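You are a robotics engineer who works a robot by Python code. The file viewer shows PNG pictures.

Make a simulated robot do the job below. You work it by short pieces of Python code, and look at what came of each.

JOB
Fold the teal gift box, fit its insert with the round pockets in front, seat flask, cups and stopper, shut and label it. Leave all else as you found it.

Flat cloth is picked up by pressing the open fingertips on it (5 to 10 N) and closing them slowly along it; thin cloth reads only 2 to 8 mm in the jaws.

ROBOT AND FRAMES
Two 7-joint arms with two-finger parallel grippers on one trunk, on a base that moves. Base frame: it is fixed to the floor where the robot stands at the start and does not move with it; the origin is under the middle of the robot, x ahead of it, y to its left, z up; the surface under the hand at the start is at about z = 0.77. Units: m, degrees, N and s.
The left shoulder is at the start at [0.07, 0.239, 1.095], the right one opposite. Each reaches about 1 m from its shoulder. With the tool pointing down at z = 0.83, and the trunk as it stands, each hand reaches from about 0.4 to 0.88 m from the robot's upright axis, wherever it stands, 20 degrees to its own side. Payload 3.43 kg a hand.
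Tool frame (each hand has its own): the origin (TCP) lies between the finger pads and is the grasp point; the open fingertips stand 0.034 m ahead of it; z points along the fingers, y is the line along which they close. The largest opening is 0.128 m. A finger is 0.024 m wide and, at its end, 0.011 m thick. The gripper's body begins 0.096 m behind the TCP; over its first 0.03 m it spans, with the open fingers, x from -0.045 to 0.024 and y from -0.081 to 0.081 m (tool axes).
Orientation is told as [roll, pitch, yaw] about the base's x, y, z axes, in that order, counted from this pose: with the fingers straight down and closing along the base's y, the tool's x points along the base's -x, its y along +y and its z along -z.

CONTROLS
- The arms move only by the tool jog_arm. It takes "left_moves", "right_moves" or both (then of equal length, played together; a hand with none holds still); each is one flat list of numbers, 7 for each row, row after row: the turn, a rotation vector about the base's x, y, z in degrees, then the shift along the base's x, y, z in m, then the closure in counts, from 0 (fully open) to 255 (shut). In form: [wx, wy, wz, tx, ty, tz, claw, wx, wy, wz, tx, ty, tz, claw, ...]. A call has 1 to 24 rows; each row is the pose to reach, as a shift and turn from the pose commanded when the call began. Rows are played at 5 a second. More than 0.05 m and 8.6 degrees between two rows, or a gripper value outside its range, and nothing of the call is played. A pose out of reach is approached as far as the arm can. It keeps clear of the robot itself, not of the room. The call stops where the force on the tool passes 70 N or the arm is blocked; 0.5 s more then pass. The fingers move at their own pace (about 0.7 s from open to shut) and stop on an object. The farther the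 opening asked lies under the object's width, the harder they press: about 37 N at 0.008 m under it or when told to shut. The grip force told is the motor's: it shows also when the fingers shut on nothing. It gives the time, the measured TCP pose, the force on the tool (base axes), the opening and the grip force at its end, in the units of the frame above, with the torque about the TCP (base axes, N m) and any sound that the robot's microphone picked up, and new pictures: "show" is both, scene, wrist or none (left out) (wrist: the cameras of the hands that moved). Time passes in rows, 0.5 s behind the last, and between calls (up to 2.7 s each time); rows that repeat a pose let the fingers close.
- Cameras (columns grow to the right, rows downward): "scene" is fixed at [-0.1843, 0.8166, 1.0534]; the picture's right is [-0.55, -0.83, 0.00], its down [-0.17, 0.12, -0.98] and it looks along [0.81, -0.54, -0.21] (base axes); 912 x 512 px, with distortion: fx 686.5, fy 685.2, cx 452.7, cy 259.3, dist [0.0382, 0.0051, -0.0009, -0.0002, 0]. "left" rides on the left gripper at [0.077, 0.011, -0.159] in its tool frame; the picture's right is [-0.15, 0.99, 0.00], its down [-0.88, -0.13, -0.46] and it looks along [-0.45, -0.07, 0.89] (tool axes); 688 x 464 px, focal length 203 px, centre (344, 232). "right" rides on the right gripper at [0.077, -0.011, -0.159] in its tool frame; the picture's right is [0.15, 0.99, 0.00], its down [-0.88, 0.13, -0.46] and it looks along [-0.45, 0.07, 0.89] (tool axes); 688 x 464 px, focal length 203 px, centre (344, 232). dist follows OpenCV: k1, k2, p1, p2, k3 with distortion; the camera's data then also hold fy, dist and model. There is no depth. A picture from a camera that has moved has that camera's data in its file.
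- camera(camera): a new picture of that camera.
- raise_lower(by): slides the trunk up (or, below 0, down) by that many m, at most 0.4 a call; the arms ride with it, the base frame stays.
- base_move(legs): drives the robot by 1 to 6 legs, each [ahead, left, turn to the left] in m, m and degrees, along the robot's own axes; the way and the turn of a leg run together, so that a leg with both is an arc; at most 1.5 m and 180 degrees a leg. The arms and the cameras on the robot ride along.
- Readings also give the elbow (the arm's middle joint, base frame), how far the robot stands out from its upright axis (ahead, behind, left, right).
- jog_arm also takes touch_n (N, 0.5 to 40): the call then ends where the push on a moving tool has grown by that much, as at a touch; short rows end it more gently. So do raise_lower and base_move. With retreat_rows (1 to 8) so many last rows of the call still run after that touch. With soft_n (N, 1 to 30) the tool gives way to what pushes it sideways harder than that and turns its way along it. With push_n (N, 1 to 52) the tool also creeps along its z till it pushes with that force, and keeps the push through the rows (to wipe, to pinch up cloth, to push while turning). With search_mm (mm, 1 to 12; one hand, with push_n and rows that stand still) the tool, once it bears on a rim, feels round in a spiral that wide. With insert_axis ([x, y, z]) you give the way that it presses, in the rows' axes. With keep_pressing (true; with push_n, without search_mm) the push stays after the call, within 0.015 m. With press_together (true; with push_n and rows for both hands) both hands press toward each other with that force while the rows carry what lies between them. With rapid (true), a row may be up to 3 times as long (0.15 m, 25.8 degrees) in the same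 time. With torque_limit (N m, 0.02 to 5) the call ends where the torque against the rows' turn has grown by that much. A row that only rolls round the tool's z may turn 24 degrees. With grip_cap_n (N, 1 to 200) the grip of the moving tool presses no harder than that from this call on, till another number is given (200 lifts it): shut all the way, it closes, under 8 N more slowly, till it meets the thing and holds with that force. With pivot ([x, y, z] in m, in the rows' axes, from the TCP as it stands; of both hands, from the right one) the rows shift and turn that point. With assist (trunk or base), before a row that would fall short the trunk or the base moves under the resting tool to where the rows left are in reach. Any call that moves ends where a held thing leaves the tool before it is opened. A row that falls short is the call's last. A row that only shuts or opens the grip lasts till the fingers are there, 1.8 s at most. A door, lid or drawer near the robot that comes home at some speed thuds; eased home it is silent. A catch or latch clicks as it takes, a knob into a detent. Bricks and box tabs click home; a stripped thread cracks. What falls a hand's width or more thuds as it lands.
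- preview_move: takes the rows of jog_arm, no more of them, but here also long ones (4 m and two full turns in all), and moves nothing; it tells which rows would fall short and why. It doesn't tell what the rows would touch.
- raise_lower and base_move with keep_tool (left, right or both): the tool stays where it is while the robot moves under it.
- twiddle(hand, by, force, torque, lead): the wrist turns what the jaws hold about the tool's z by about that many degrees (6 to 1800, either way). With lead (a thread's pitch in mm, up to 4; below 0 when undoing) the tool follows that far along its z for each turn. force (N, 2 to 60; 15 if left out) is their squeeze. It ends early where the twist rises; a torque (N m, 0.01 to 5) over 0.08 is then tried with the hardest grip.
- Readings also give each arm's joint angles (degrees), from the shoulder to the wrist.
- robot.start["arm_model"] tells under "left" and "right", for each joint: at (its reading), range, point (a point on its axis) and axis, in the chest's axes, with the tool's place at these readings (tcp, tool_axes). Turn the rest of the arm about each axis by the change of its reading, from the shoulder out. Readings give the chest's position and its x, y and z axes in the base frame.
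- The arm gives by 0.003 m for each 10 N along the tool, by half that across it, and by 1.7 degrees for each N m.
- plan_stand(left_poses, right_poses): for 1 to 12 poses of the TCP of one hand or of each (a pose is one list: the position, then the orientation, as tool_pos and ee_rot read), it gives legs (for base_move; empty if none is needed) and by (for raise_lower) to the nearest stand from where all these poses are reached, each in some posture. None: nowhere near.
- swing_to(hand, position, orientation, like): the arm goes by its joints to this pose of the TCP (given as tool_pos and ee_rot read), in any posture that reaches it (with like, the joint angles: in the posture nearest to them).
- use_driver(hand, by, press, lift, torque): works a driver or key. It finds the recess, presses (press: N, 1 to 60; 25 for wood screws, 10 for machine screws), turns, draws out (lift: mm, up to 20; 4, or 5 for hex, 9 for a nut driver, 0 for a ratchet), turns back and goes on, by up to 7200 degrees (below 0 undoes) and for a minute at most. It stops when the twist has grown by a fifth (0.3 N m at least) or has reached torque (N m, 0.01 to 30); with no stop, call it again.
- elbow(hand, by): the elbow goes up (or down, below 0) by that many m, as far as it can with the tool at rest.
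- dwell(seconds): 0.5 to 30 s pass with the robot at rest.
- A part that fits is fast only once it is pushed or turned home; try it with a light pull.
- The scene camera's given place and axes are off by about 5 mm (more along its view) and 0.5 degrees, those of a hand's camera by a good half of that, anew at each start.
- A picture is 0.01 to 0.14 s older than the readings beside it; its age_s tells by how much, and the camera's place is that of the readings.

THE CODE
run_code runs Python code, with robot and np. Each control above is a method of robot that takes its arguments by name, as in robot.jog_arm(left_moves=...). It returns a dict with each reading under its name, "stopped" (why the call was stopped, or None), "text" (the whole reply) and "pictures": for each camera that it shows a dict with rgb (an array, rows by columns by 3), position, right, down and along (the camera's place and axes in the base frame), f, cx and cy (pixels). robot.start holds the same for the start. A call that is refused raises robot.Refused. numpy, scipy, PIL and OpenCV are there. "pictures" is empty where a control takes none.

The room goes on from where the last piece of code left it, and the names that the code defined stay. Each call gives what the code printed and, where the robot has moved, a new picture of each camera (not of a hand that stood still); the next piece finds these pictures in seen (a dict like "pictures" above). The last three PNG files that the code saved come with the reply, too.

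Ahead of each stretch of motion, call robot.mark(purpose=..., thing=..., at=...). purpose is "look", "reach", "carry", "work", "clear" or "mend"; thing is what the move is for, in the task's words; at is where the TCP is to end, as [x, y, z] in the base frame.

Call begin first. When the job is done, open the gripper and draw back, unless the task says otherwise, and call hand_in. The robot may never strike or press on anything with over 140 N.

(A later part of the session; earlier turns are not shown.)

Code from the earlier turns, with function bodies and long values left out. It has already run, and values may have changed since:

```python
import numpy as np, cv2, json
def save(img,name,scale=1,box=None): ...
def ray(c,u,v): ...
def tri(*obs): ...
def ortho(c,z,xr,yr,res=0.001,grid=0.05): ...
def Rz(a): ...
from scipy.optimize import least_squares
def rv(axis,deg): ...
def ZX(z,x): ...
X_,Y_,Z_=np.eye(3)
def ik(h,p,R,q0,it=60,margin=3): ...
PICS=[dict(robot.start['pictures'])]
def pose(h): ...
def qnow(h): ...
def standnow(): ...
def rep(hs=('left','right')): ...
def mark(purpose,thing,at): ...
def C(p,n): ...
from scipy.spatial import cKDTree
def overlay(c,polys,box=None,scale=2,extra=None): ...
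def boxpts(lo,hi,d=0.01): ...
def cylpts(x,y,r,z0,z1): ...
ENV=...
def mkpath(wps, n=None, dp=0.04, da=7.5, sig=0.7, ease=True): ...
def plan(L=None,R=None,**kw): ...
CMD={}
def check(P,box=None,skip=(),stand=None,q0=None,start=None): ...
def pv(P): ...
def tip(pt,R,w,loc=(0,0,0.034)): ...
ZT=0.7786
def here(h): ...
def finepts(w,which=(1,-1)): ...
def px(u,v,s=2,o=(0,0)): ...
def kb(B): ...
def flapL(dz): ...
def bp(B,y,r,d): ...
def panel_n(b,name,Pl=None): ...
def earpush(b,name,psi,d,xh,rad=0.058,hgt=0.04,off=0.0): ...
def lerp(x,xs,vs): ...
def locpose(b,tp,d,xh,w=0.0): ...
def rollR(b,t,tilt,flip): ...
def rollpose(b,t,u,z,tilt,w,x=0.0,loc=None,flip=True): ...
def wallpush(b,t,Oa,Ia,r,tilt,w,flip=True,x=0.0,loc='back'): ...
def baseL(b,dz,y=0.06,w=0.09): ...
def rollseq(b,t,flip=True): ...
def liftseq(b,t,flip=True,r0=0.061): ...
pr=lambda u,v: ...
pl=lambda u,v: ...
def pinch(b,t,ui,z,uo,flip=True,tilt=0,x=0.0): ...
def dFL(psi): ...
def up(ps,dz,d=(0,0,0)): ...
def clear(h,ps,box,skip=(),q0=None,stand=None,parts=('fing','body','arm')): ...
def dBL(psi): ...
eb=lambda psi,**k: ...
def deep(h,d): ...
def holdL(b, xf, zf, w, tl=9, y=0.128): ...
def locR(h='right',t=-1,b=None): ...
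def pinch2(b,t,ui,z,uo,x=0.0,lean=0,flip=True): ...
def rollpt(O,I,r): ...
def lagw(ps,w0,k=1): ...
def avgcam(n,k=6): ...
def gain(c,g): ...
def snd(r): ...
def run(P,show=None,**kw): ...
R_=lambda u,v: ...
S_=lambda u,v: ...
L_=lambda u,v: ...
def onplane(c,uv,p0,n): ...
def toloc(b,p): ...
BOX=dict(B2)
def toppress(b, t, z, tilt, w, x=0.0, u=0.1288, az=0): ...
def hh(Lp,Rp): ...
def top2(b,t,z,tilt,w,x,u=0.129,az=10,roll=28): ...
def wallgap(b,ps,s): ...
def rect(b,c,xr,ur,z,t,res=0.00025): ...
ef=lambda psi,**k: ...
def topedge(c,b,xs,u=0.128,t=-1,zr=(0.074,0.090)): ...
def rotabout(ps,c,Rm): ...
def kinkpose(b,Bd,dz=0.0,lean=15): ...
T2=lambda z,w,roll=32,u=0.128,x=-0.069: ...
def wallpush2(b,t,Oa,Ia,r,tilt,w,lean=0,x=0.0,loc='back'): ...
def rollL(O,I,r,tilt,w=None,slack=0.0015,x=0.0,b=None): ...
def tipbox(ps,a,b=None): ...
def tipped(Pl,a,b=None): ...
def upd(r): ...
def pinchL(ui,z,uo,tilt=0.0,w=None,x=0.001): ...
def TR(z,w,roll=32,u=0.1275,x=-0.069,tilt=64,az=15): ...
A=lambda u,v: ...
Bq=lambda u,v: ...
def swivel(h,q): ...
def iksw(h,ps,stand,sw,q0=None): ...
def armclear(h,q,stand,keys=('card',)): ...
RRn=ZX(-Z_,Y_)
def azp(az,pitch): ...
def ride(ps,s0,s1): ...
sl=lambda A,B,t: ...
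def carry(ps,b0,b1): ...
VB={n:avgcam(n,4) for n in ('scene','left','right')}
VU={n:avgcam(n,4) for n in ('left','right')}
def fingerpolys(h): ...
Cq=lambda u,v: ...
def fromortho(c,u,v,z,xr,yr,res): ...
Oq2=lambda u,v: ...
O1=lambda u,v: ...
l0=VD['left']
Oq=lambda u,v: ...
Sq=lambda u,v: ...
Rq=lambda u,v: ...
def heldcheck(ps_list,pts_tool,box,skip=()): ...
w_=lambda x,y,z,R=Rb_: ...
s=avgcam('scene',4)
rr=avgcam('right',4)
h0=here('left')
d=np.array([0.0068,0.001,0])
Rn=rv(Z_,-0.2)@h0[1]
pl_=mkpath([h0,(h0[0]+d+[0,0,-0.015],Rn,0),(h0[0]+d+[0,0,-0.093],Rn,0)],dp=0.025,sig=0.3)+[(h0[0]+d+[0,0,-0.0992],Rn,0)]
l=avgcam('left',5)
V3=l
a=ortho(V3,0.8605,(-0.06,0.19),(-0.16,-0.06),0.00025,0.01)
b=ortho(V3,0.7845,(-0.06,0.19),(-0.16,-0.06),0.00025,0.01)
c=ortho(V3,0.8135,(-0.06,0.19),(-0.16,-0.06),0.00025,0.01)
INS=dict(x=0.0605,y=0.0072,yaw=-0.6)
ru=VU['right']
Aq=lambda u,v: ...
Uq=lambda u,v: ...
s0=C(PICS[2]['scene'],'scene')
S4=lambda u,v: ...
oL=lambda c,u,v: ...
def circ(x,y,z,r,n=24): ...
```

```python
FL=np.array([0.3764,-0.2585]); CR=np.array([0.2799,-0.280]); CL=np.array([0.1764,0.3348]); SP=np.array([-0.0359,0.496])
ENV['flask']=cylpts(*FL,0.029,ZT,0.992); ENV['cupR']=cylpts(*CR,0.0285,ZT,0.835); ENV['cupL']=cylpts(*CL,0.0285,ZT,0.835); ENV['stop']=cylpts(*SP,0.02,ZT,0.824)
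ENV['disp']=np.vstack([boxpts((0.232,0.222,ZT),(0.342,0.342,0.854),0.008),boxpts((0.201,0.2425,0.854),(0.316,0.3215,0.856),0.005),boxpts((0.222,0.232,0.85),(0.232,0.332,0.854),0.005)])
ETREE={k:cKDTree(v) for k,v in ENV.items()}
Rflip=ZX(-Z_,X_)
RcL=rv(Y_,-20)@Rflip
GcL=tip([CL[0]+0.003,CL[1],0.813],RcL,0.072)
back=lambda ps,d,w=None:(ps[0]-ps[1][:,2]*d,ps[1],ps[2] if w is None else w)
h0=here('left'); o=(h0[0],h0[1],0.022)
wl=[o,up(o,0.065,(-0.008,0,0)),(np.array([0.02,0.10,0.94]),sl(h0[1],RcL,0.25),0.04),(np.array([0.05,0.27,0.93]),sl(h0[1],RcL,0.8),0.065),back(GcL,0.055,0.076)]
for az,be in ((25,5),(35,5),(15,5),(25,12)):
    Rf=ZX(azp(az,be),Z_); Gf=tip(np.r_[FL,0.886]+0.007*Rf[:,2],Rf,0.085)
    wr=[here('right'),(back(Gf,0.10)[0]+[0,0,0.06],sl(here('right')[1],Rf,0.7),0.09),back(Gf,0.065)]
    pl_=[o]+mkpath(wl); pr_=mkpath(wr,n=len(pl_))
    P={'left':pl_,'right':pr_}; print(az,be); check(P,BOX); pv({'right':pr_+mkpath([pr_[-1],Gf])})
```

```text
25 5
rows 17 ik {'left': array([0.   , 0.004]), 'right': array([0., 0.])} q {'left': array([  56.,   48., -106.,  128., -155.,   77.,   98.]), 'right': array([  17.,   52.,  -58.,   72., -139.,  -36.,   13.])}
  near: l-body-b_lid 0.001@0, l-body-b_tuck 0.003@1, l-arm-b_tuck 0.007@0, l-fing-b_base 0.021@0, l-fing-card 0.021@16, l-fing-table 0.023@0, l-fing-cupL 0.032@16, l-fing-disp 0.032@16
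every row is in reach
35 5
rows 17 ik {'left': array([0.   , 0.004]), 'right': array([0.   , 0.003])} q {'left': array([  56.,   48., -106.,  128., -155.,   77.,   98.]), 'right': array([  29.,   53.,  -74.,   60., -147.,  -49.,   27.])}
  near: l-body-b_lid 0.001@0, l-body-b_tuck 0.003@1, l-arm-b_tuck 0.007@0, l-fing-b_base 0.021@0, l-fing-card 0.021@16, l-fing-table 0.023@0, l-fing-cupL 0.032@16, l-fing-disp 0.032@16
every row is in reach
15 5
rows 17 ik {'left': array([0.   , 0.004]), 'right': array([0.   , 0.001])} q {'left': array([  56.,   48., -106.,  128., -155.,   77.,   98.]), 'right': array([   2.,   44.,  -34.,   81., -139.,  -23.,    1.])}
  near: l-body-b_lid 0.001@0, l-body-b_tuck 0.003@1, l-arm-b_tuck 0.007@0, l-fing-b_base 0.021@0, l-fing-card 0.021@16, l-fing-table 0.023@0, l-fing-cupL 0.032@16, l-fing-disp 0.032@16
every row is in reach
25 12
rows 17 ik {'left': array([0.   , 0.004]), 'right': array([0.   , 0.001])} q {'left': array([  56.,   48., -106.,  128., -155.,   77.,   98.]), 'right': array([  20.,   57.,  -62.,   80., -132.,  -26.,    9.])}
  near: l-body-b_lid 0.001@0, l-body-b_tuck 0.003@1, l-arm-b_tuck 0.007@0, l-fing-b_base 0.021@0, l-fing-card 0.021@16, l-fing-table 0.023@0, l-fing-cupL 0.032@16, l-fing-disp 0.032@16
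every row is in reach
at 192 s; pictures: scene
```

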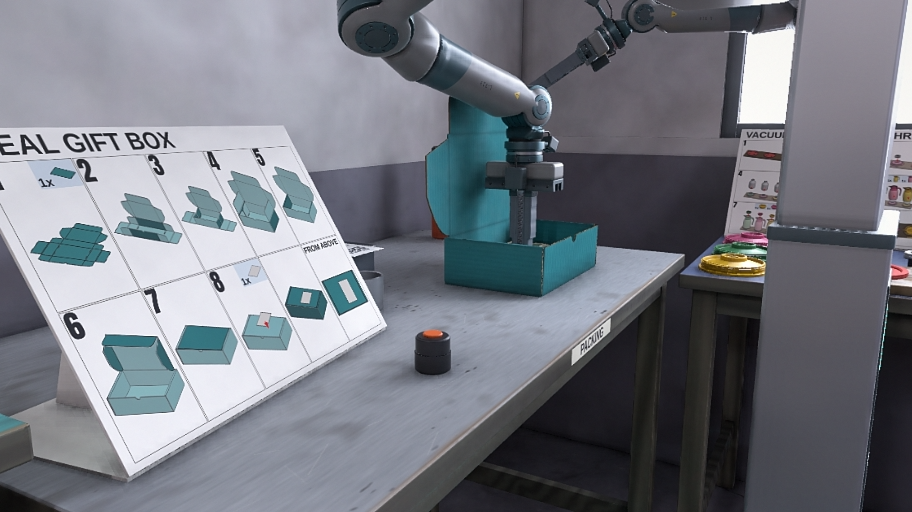

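```python
ENV['card']=ENV['card']+[-0.002,-0.005,0]; ETREE['card']=cKDTree(ENV['card'])
def insloc(x,y,z): return np.r_[(np.array([INS['x'],INS['y'],0])+rv(Z_,INS['yaw'])@np.array([x,y,0]))[:2],z]
for lean,yaw in ((20,0),(25,0),(20,-15),(15,-20),(10,-45),(25,-10)):
    Rc_=rv(Z_,yaw)@rv(Y_,-lean)@Rflip
    g=tip([CL[0],CL[1],0.814],Rc_,0.068); pl=tip(insloc(-0.038,0.0765,0.820),Rc_,0.062)
    print(lean,yaw,'pick',clear('left',g,BOX,skip=('cupL',),q0=np.array([56,48,-106,128,-150,77,90.])))
    print('      place',clear('left',pl,BOX,q0=np.array([63,10,-116,110,-140,77,100.])))
```

```text
20 0 pick ([(0.017, 'fing-card'), (0.022, 'body-card'), (0.025, 'fing-disp')], np.float64(0.0), array([  51.,   46., -104.,  119., -158.,   71.,   96.]))
      place ([(0.004, 'fing-b_IL'), (0.007, 'fing-b_FL'), (0.01, 'fing-b_OL')], np.float64(0.0), array([  51.,    5., -118.,  117., -154.,   97.,  128.]))
25 0 pick ([(0.016, 'fing-card'), (0.027, 'fing-disp'), (0.03, 'body-card')], np.float64(0.004), array([  65.,   41., -125.,  120., -161.,   68.,  113.]))
      place ([(0.003, 'fing-b_IL'), (0.007, 'fing-b_FL'), (0.009, 'fing-b_OL')], np.float64(0.0), array([  50.,    4., -121.,  116., -159.,  101.,  130.]))
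20 -15 pick ([(0.005, 'body-card'), (0.009, 'fing-card'), (0.033, 'fing-disp')], np.float64(0.0), array([  54.,   49., -108.,  119., -158.,   62.,   83.]))
      place ([(0.002, 'fing-b_IL'), (0.004, 'fing-b_FL'), (0.004, 'fing-b_OL')], np.float64(0.0), array([  54.,    7., -122.,  119., -156.,   90.,  117.]))
15 -20 pick ([(0.004, 'body-card'), (0.009, 'fing-card'), (0.034, 'fing-disp')], np.float64(0.0), array([  57.,   48., -109.,  117., -148.,   60.,   74.]))
      place ([(0.003, 'fing-b_IL'), (0.005, 'fing-b_OL'), (0.006, 'fing-b_FL')], np.float64(0.0), array([  57.,    8., -121.,  119., -150.,   85.,  110.]))
10 -45 pick ([(0.003, 'body-card'), (0.017, 'fing-card'), (0.022, 'fing-disp')], np.float64(0.0), array([  66.,   47., -117.,  113., -136.,   52.,   45.]))
      place ([(0.005, 'fing-b_F'), (0.005, 'fing-b_IL'), (0.01, 'fing-b_OL')], np.float64(0.0), array([  63.,    8., -124.,  118., -143.,   73.,   87.]))
25 -10 pick ([(0.01, 'fing-card'), (0.018, 'body-card'), (0.033, 'fing-disp')], np.float64(0.004), array([  34.,   50.,  -82.,  120., -161.,   69.,   73.]))
      place ([(0.002, 'fing-b_FL'), (0.002, 'fing-b_IL'), (0.005, 'fing-b_OL')], np.float64(0.0), array([  55.,    3., -127.,  119., -159.,   95.,  127.]))
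at 192 s; pictures: none, as the robot has not moved
```

```python
GcL=tip([CL[0],CL[1],0.814],RcL,0.070)
wl=[o,up(o,0.065,(-0.010,0,0)),(np.array([0.02,0.10,0.94]),sl(h0[1],RcL,0.25),0.04),(np.array([0.05,0.27,0.93]),sl(h0[1],RcL,0.8),0.062),back(GcL,0.055,0.070)]
Rf=ZX(azp(22,5),Z_); Gf=tip(np.r_[FL,0.886]+0.007*Rf[:,2],Rf,0.085)
wr=[here('right'),(back(Gf,0.10)[0]+[0,0,0.06],sl(here('right')[1],Rf,0.7),0.09),back(Gf,0.06)]
pl_=[o]+mkpath(wl); pr_=mkpath(wr,n=len(pl_)); P={'left':pl_,'right':pr_}; check(P,BOX)
mark('reach','flask',Gf[0])
r=run(P,grip_cap_n=200); rep()
V4={n:avgcam(n,4) for n in ('scene','left','right')}
save(V4['right']['rgb'],'a.png',2); save(V4['left']['rgb'],'b.png',2)
```

```text
rows 17 ik {'left': array([0.   , 0.004]), 'right': array([0.   , 0.001])} q {'left': array([  56.,   48., -106.,  128., -156.,   77.,   99.]), 'right': array([  13.,   51.,  -52.,   75., -137.,  -32.,    9.])}
  near: l-body-b_lid 0.001@0, l-body-b_tuck 0.004@1, l-arm-b_tuck 0.007@0, l-fing-card 0.020@16, l-fing-b_base 0.021@0, l-fing-table 0.023@0, l-fing-cupL 0.032@16
t 196.2 stopped: None []
  l p [0.1477 0.3353 0.8971] z [ 0.339 -0.003 -0.941] x [ 0.941 -0.002  0.339] F [ 0.4  0.5 -0.3] M [-0.01 -0.    0.02] w 0.0693 g 0.1 q [  55.   49. -105.  129. -156.   78.   98.]
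  r p [ 0.2968 -0.2898  0.8943] z [ 0.924  0.373 -0.087] x [0.081 0.031 0.996] F [ 0.4 -1.  -0.6] M [0.01 0.02 0.01] w 0.0857 g 0.2 q [  13.   51.  -52.   76. -137.  -32.    8.]
at 196 s; pictures: scene, right, left, a.png, b.png
```

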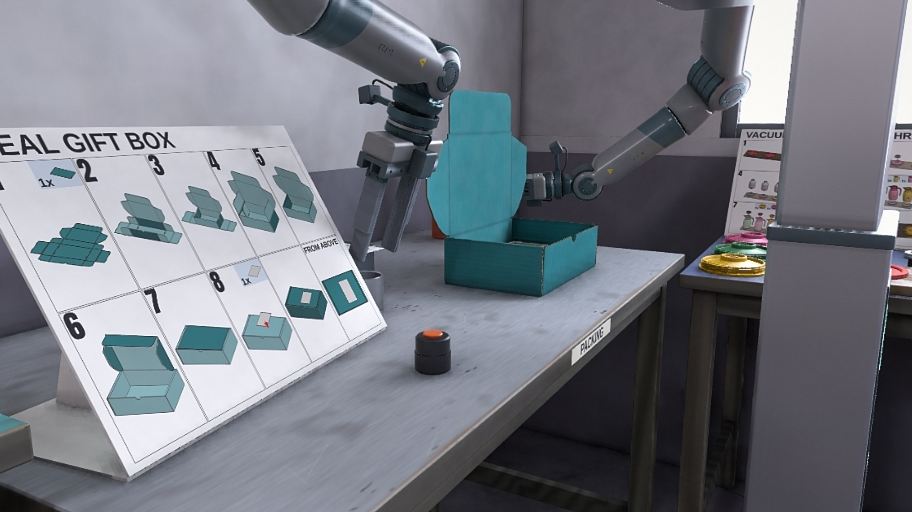

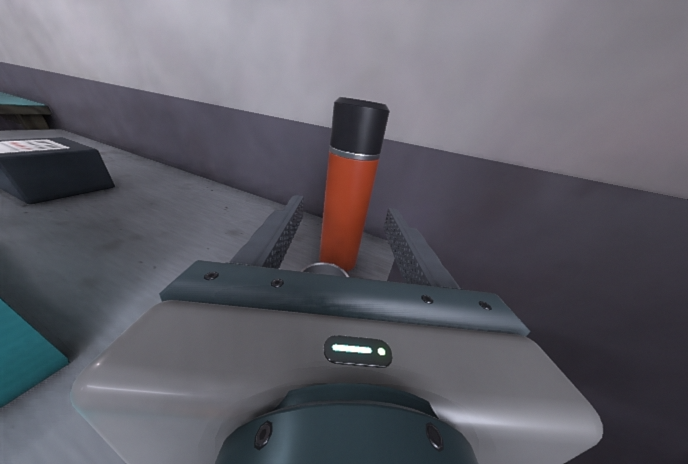

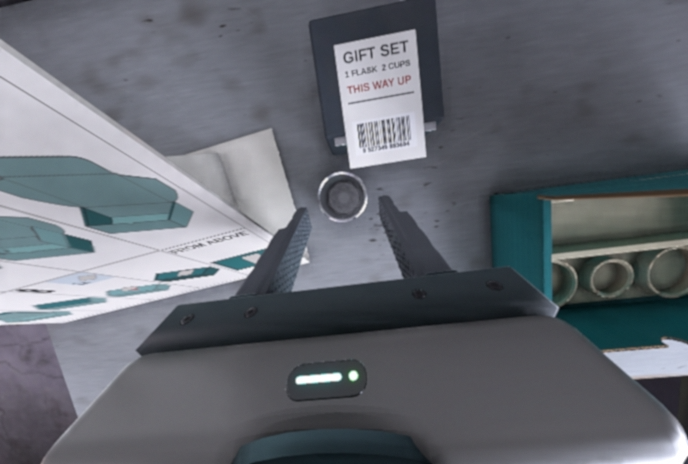

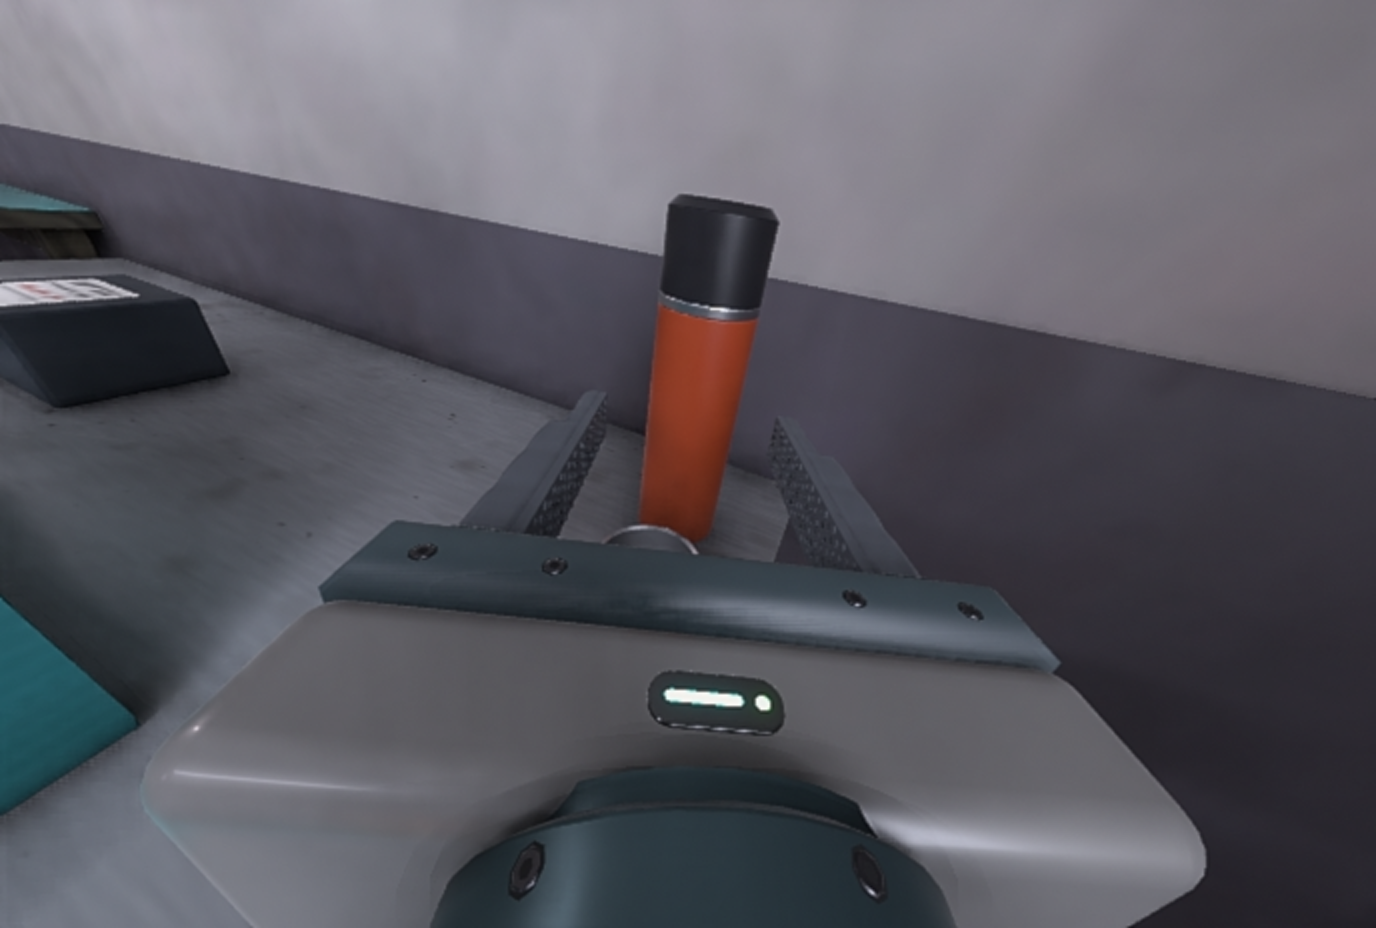

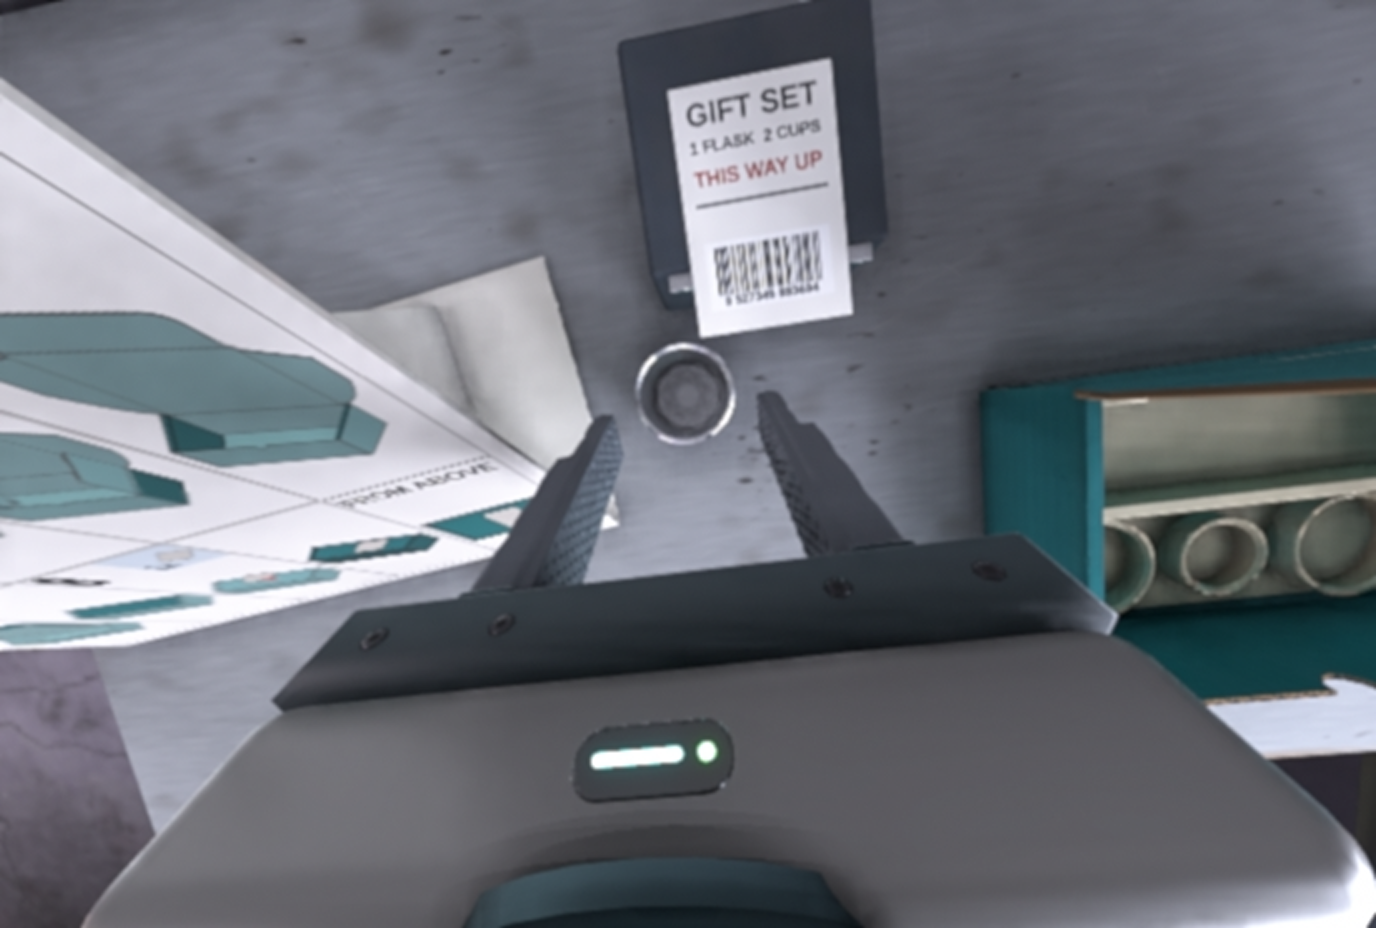

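```python
c=V4['right']
def sil(c,rows,u0,u1):
    im=c['rgb'].astype(float); f=(im[...,0]-im[...,2])/(im.sum(2)+30); o=[]
    for v in rows:
        y=f[v,u0:u1]; th=y.max()*0.5; i=np.where(y>th)[0]; a,b=i[0],i[-1]
        o+=[(u0+a-(y[a]-th)/(y[a]-y[a-1]),v,-1),(u0+b+(y[b]-th)/(y[b]-y[b+1]),v,1)]
    return o
obs=[(c,sil(c,range(166,255,6),305,395)),(rr,sil(rr,range(197,218,3),322,372)),(ru,sil(ru,range(138,165,4),368,420))]
def fsil(x,obs):
    o=[]
    for cc,S in obs:
        for u,v,sg in S:
            d=ray(cc,u,v)[:2]; d/=np.linalg.norm(d); q=x[:2]-cc['position'][:2]; o.append((d[0]*q[1]-d[1]*q[0])*sg-x[2])
    return np.array(o)*1000
o_=least_squares(fsil,[*FL,0.029],args=(obs,)); print(o_.x,np.abs(o_.fun).max())
for r0 in (0.028,0.0285,0.029): print(r0,least_squares(lambda x:fsil(np.r_[x,r0],obs[:1]),FL).x)
print('top',tri((c,*px(723,201,2)),(rr,*Aq(415,178))))
fl_={'t':circ(*FL,0.9913,0.024),'t2':circ(*FL,0.986,0.0285),'b':circ(*FL,ZT,0.0285),'m':circ(*FL,0.886,0.0285),'cup':circ(*CR,0.834,0.0285)}
save(overlay(c,fl_,(290,85,410,290),5),'a.png'); save(overlay(rr,fl_,(300,145,390,275),8),'b.png')
cl=V4['left']; save(np.hstack([ortho(cl,0.833,(0.12,0.24),(0.28,0.39),0.0002,0.01),ortho(cl,0.855,(0.12,0.24),(0.28,0.39),0.0002,0.01)]),'c.png')
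```

```text
[ 0.3772 -0.2599  0.0276] 1.0152993409109043
0.028 [ 0.3794 -0.2592]
0.0285 [ 0.3836 -0.2578]
0.029 [ 0.3878 -0.2564]
top (array([ 0.3763, -0.2589,  0.9936]), [array([-0.1, -0. ]), array([ 0.1, -0. ])])
at 196 s; pictures: a.png, b.png, c.png
```

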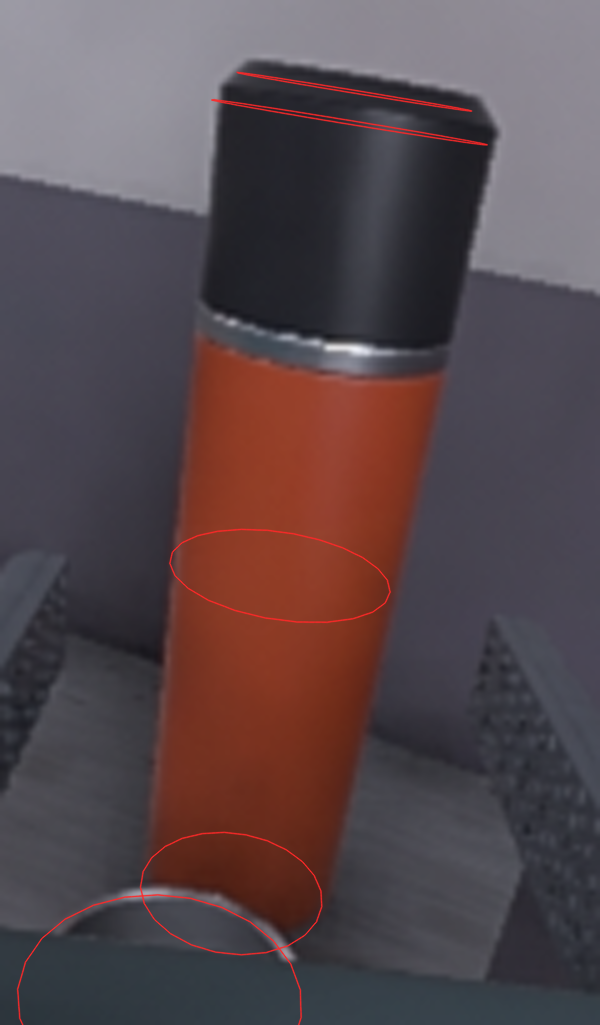

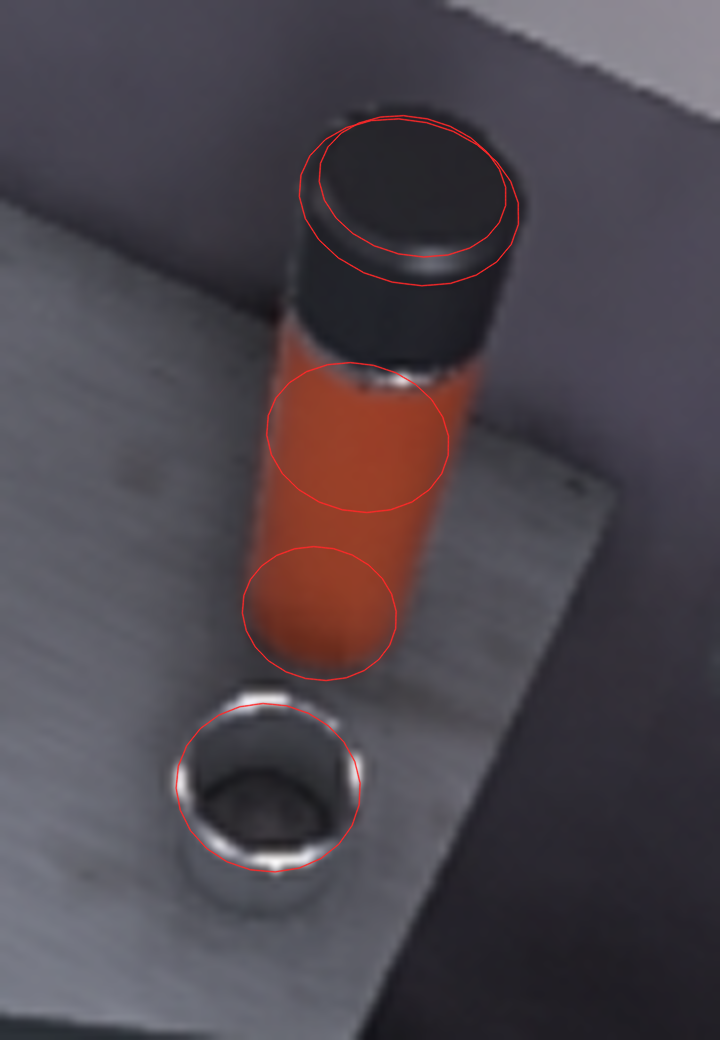

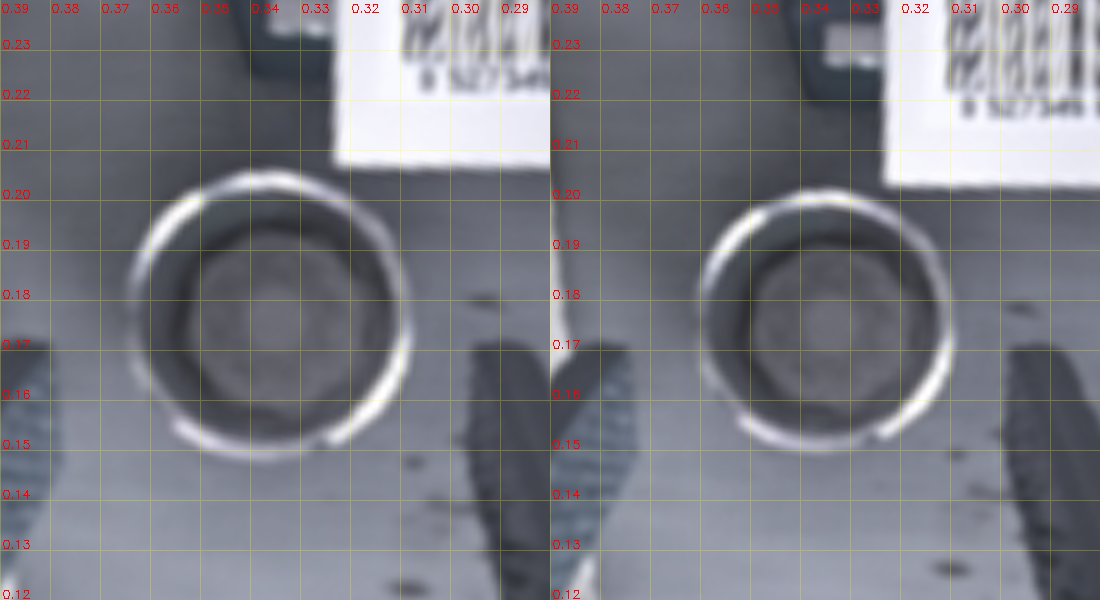

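```python
CMD.clear()
FL=np.array([0.378,-0.2597]); CL=np.array([0.177,0.3362]); CR=np.array([0.2815,-0.2802])
Gf=tip(np.r_[FL,0.8865]+0.0075*Rf[:,2],Rf,0.072)
GcL=tip([CL[0]+0.003,CL[1],0.815],RcL,0.068)
pl_=mkpath([here('left'),GcL],n=4)+[(GcL[0],RcL,0.045)]; pr_=mkpath([here('right'),Gf],n=4)+[(Gf[0],Rf,0.040)]
P={'left':pl_,'right':pr_}; check(P,BOX)
mark('reach','flask',Gf[0])
r=run(P); rep()
V5={n:avgcam(n,4) for n in ('left','right')}; GPR=pose('right'); GPL=pose('left')
save(V5['right']['rgb'],'a.png',2); save(V5['left']['rgb'],'b.png',4,(230,100,470,300))
```

```text
rows 5 ik {'left': array([0.   , 0.003]), 'right': array([0., 0.])} q {'left': array([  53.,   46., -106.,  119., -157.,   70.,   97.]), 'right': array([  21.,   45.,  -56.,   67., -140.,  -31.,   12.])}
  near: r-fing-flask 0.001@4, l-fing-cupL 0.002@4, l-fing-card 0.015@1, r-body-cupR 0.017@3, l-body-card 0.019@4, l-fing-disp 0.021@3, l-fing-table 0.032@3
t 198.6 stopped: None []
  l p [0.1669 0.3355 0.8497] z [ 0.342  0.006 -0.94 ] x [0.94  0.001 0.342] F [-0.8  0.2  1.5] M [-0.02 -0.01  0.  ] w 0.0568 g 36.5 q [  52.   46. -106.  120. -158.   72.   98.]
  r p [ 0.3521 -0.2712  0.8883] z [ 0.923  0.374 -0.085] x [0.079 0.033 0.996] F [ 0.6 -0.6  0.3] M [0.03 0.04 0.  ] w 0.0565 g 37.3 q [  21.   46.  -56.   68. -139.  -31.   12.]
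at 199 s; pictures: scene, right, left, a.png, b.png
```

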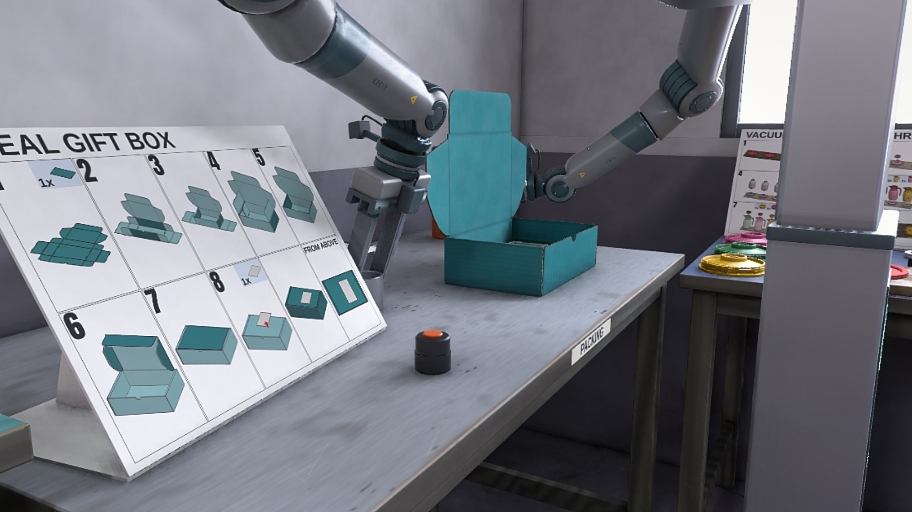

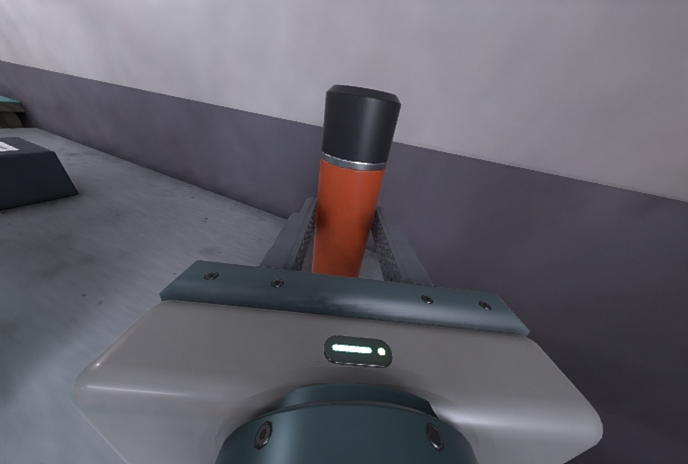

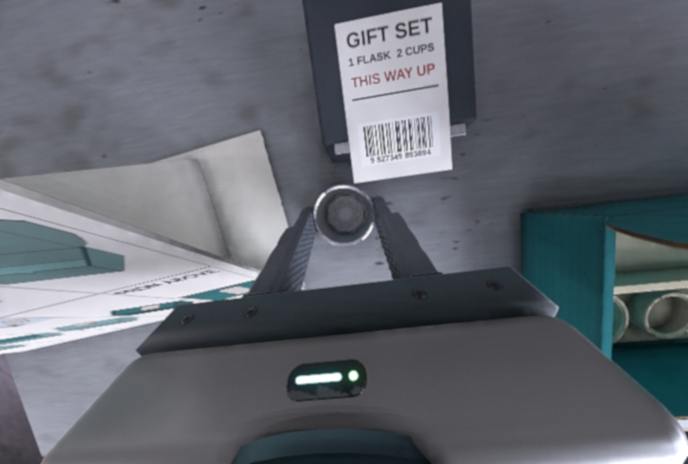

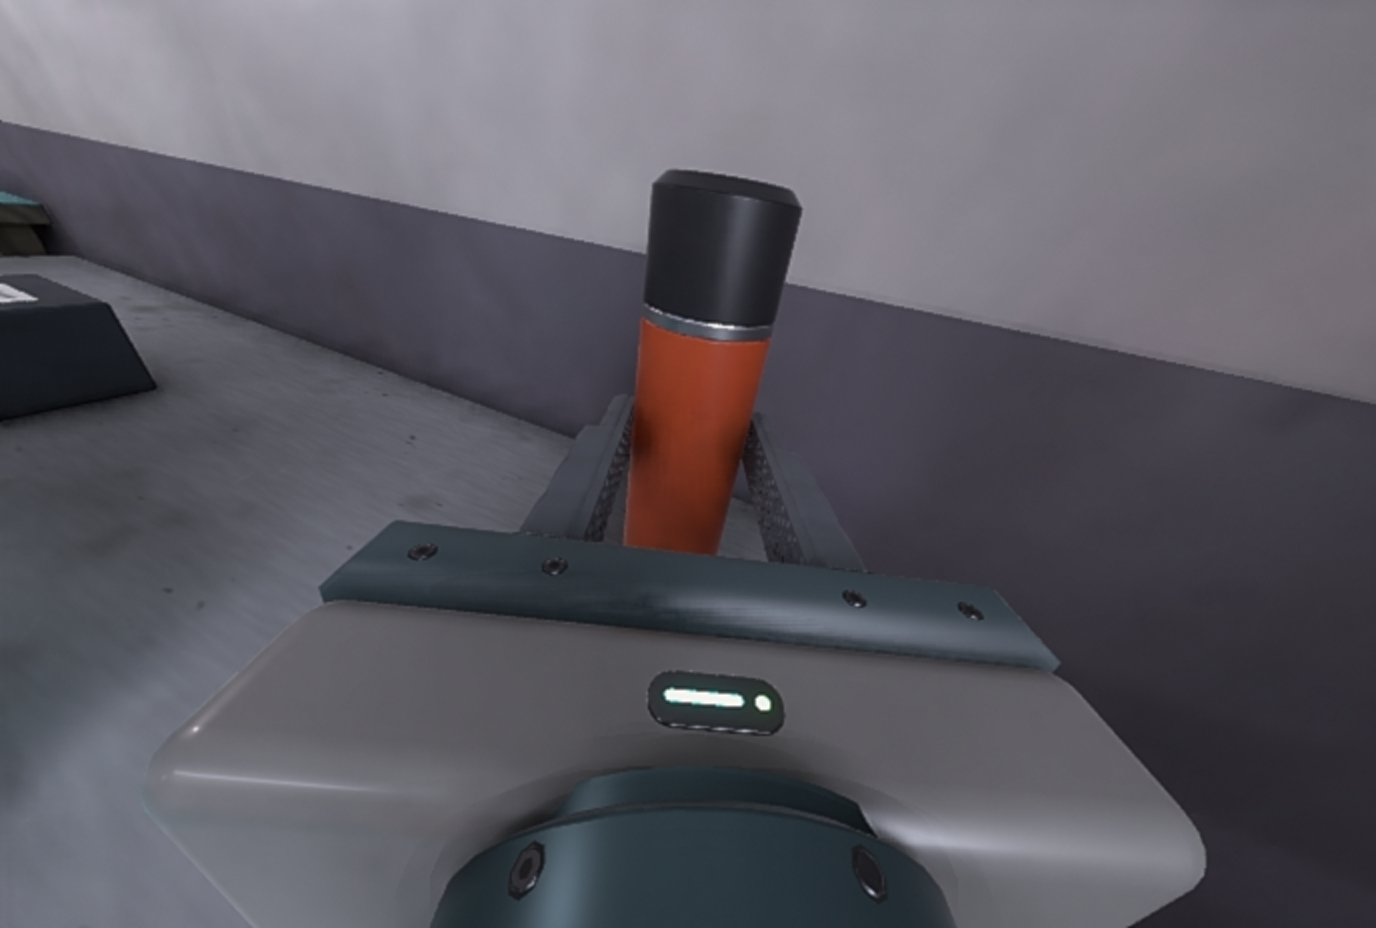

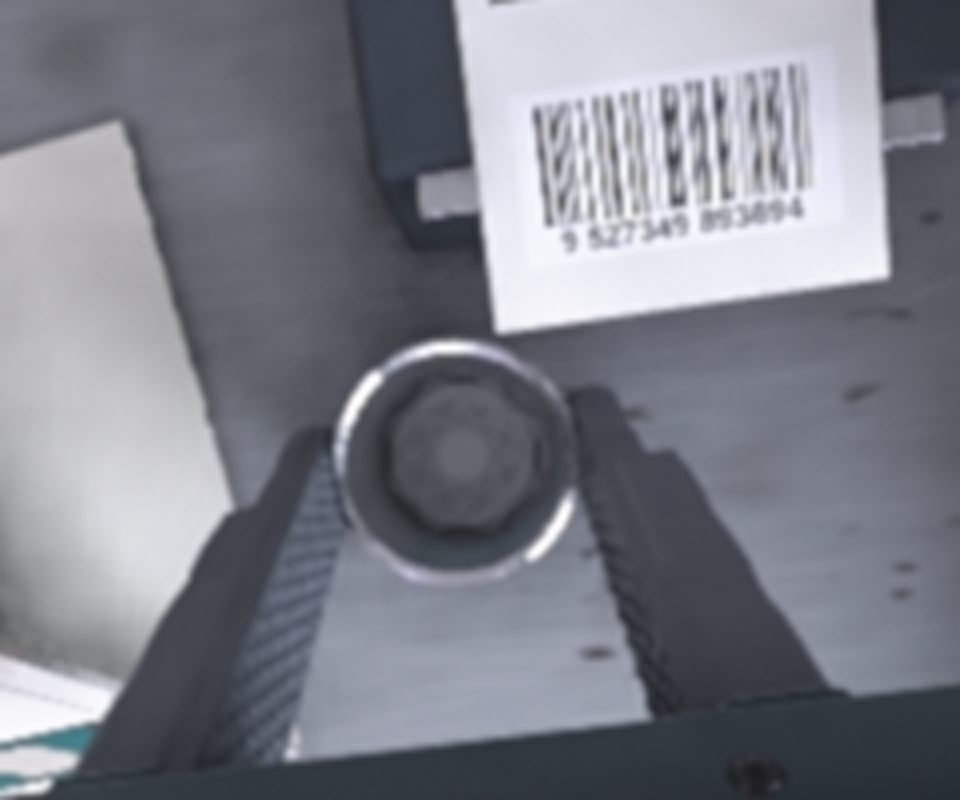

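```python
c5=V5['right']
o5=[(c5,sil(c5,range(176,200,3),300,400)+sil(c5,range(235,270,5),300,385))]
def fs2(x): return np.r_[fsil([x[0],x[1],x[2]],obs[:1]),fsil([x[0]+x[3]*Rf[0,1],x[1]+x[3]*Rf[1,1],x[2]],o5)]
o_=least_squares(fs2,[*FL,0.028,0]); print(o_.x,np.abs(o_.fun).max())
for r0 in (0.028,0.0285):
    x=least_squares(lambda x:fsil(np.r_[x,r0],o5),FL).x; print(r0,x,GPR[1].T@(np.r_[x,0.8865]-GPR[0]))
print('band',tri((c,*px(709,307,2)),(c5,*px(707,325,2))))
cF=np.array([0.378,-0.2600,0.8865]); cT=GPR[1].T@(cF-GPR[0]); aT=GPR[1].T@Z_; print(cT,aT)
flT=(cylpts(0.378,-0.26,0.0285,0.7795,0.9935)-GPR[0])@GPR[1]
def flaskpose(c,lean,w=0.04,yaw=None):
    yaw=INS['yaw'] if yaw is None else yaw
    R=rv(Z_,yaw)@rv(Y_,-lean)@rv(X_,-np.degrees(np.arcsin(-aT[2])))@RRn
    if abs((R@aT)[2])>0.01: R=rv(Z_,yaw)@rv(Y_,-lean)@rv(X_,np.degrees(np.arcsin(-aT[2])))@RRn
    return (np.array(c)-R@cT,R,w)
for lean in (8,11,14,17):
    ps_=flaskpose(insloc(0.0405,0,0.83),lean,0.061); f=finepts(0.061); f=np.vstack(f) if isinstance(f,list) else f; Q=f@ps_[1].T+ps_[0]
    print(lean,(ps_[1]@aT).round(3),'lowest rel',(Q[:,2].min()-0.83).round(4),'maxx',(Q[:,0].max()-BOX['x']).round(4),clear('right',ps_,BOX,q0=np.array([60,26,-113,121,-143,93,19.])))
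```

```text
[ 0.3775 -0.2598  0.0277 -0.0005] 0.9318163483029857
0.028 [ 0.3793 -0.2587] [ 0.0008 -0.0014  0.0299]
0.0285 [ 0.3824 -0.2576] [ 0.001  -0.0012  0.0333]
band (array([ 0.3492, -0.2692,  0.9481]), [array([-0.2, -0.1]), array([0.3, 0. ])])
[ 0.0006 -0.0006  0.0283] [ 0.9963  0.0015 -0.0854]
8 [0.012 1.    0.   ] lowest rel -0.0123 maxx 0.0839 ([(0.0, 'body-b_lid'), (0.004, 'fing-b_B'), (0.004, 'fing-b_lid')], np.float64(0.0), array([  60.,   26., -112.,  117., -139.,   81.,   10.]))
11 [0.012 1.    0.   ] lowest rel -0.0144 maxx 0.0832 ([(0.001, 'body-b_lid'), (0.002, 'body-b_tuck'), (0.005, 'fing-b_B')], np.float64(0.0), array([  59.,   26., -113.,  118., -143.,   82.,   13.]))
14 [0.012 1.    0.   ] lowest rel -0.0164 maxx 0.0831 ([(0.001, 'body-b_lid'), (0.005, 'fing-b_B'), (0.009, 'fing-b_lid')], np.float64(0.0), array([  58.,   26., -114.,  120., -147.,   83.,   15.]))
17 [0.012 1.    0.   ] lowest rel -0.0183 maxx 0.0829 ([(0.005, 'fing-b_B'), (0.007, 'body-b_lid'), (0.011, 'fing-b_lid')], np.float64(0.0), array([  58.,   26., -115.,  121., -151.,   85.,   17.]))
at 199 s; pictures: none, as the robot has not moved
```

```python
cT=np.array([0.0006,0,0.0275])
Pf=flaskpose(insloc(0.0405,0,0.8315),13)
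def fp(c,t): R=sl(Rf,Pf[1],t); return (np.array(c)-R@cT,R,0.04)
wr=[fp([0.376,-0.261,0.925],0),fp([0.35,-0.27,0.975],0.06),fp([0.24,-0.30,1.0],0.27),fp([0.10,-0.28,1.0],0.55),fp([0.045,-0.15,0.975],0.85),fp([0.07,-0.02,0.935],1),up(Pf,0.068,(-0.008,0,0))]
P=plan(R=wr,dp=0.04,da=7.5); check(P,BOX,skip=('flask',)); heldcheck(P['right'],flT,BOX,skip=('flask',)); pv(P)
```

```text
rows 20 ik {'right': array([ 0.171, 18.12 ])} q {'right': array([ -63.,  144.,   22.,  141., -138.,   33.,   25.])}
  near: r-body-b_tuck 0.006@19, r-body-b_lid 0.009@19, r-fing-b_lid 0.024@19
  held: b_IR 0.022@19, b_IL 0.025@19, cupR 0.026@1, b_DR 0.026@10, b_OR 0.026@18, b_lid 0.028@19, b_BR 0.028@19, b_OL 0.030@19, b_tuck 0.031@11, b_BL 0.031@19, b_DL 0.033@19, b_B 0.039@19, b_FR 0.045@19, b_FL 0.047@19
right hand would fall short: row 13, 14, 15, 16, 17, 18, 19 (row 13: joint 4 at its end (1 is at the shoulder); short by 0.013 m and 2.0 degrees; another posture of the arm reaches the last pose; with assist the robot looks for a place from which the rows are in reach)
at 199 s; pictures: scene
```

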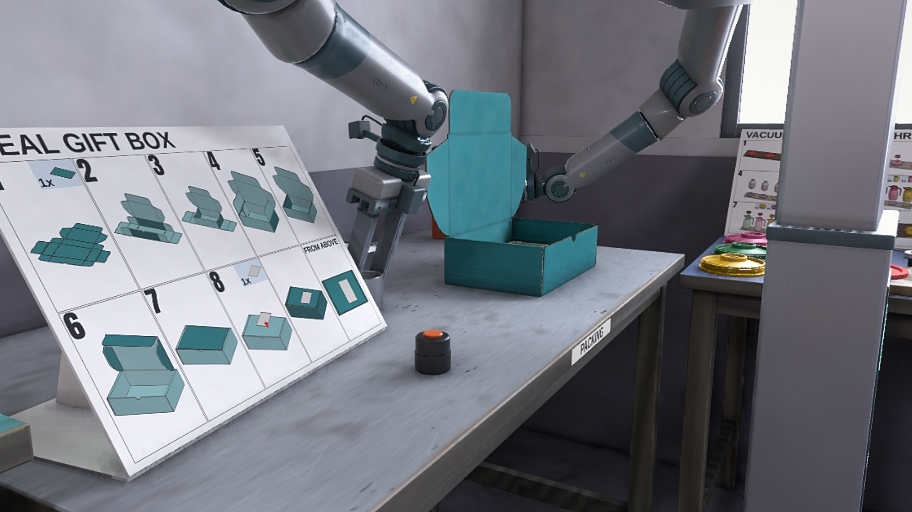

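```python
Rv0=flaskpose([0,0,0],4)[1]
def fp2(c,t,lean=None):
    R=sl(Rf,Rv0,t) if lean is None else flaskpose([0,0,0],lean)[1]; return (np.array(c)-R@cT,R,0.04)
def qtrace(h,ps,stand=None,q0=None):
    stand=stand or standnow(); Cc=np.array([stand[0],stand[1],stand[3]]); Rc=Rz(np.radians(stand[2])); q=qnow(h) if q0 is None else q0
    for i,(p,R,w) in enumerate(ps):
        q,ep,ea=ik(h,Rc.T@(p-Cc),Rc.T@R,q,it=25); s_=swivel(h,q); print(i,q.round(0).astype(int),'e%.3f sw%.0f d%.2f'%(ep,s_[0],s_[1]))
wr=[fp2([0.377,-0.261,0.92],0),fp2([0.36,-0.275,0.965],0.12),fp2([0.29,-0.32,0.96],0.5),fp2([0.18,-0.335,0.925],0.9),fp2([0.075,-0.30,0.91],1),fp2([0.065,-0.16,0.91],1,6),fp2([0.08,-0.03,0.908],1,11),up(Pf,0.068,(-0.008,0,0))]
P=plan(R=wr,dp=0.04,da=7.5); check(P,BOX,skip=('flask',)); heldcheck(P['right'],flT,BOX,skip=('flask',)); pv(P); qtrace('right',P['right'])
```

```text
rows 26 ik {'right': array([0.006, 2.602])} q {'right': array([  70.,   25., -118.,  129., -139.,   85.,   23.])}
  near: r-body-b_tuck 0.006@25, r-body-b_lid 0.009@25, r-body-b_DR 0.023@20, r-fing-b_lid 0.024@25
  held: b_IR 0.015@24, b_OR 0.018@24, b_BR 0.022@24, cupR 0.023@4, b_IL 0.025@25, b_DR 0.027@15, b_lid 0.028@25, b_OL 0.030@25, b_BL 0.031@25, b_DL 0.033@25, b_FR 0.037@20, b_B 0.039@25, b_FL 0.047@25
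right hand would fall short: row 8, 9, 10, 11, 12, 13, 14, 15, 16, 17, 18, 19, 20, 21, 22 (row 8: joint 3, 5 at its end (1 is at the shoulder); short by 0.005 m and 3.0 degrees; another posture of the arm reaches the last pose; with assist the robot looks for a place from which the rows are in reach)
0 [  21   48  -55   72 -138  -27   11] e0.000 sw-1 d0.66
1 [  22   54  -55   80 -138  -21   11] e0.000 sw2 d0.63
2 [  26   60  -60   85 -141  -16   13] e0.000 sw7 d0.61
3 [  34   64  -70   88 -145  -13   18] e0.000 sw13 d0.60
4 [  45   67  -83   90 -150  -11   24] e0.000 sw19 d0.59
5 [  59   69 -101   92 -155  -10   29] e0.000 sw26 d0.58
6 [  76   69 -120   93 -159   -9   34] e0.000 sw33 d0.58
7 [  91   66 -139   95 -158   -8   34] e0.000 sw40 d0.57
8 [  95   65 -144   97 -161   -5   34] e0.006 sw42 d0.56
9 [  93   68 -136   99  -75   14  -58] e0.000 sw35 d0.55
10 [  97   67 -140  101  -87   18  -48] e0.000 sw37 d0.54
11 [  98   67 -140  103  -96   25  -42] e0.000 sw36 d0.53
12 [  97   66 -139  106 -103   32  -39] e0.000 sw35 d0.52
13 [  96   66 -137  108 -108   39  -36] e0.000 sw34 d0.51
14 [  94   66 -136  113 -114   45  -33] e0.000 sw33 d0.49
15 [  92   67 -135  118 -121   50  -28] e0.000 sw32 d0.46
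16 [  89   67 -134  123 -126   55  -22] e0.000 sw32 d0.43
17 [  86   65 -132  127 -130   59  -16] e0.000 sw31 d0.41
18 [  83   60 -130  130 -133   63   -9] e0.000 sw29 d0.39
19 [  80   56 -128  132 -135   67   -2] e0.000 sw27 d0.38
20 [  77   50 -126  134 -137   71    5] e0.000 sw24 d0.37
21 [  75   44 -124  134 -138   75   10] e0.000 sw20 d0.37
22 [  73   38 -122  134 -138   79   15] e0.000 sw16 d0.37
23 [  72   32 -120  133 -138   82   19] e0.000 sw12 d0.38
24 [  70   27 -119  130 -139   84   22] e0.000 sw9 d0.39
25 [  70   25 -118  129 -139   85   23] e0.000 sw8 d0.40
at 199 s; pictures: scene
```

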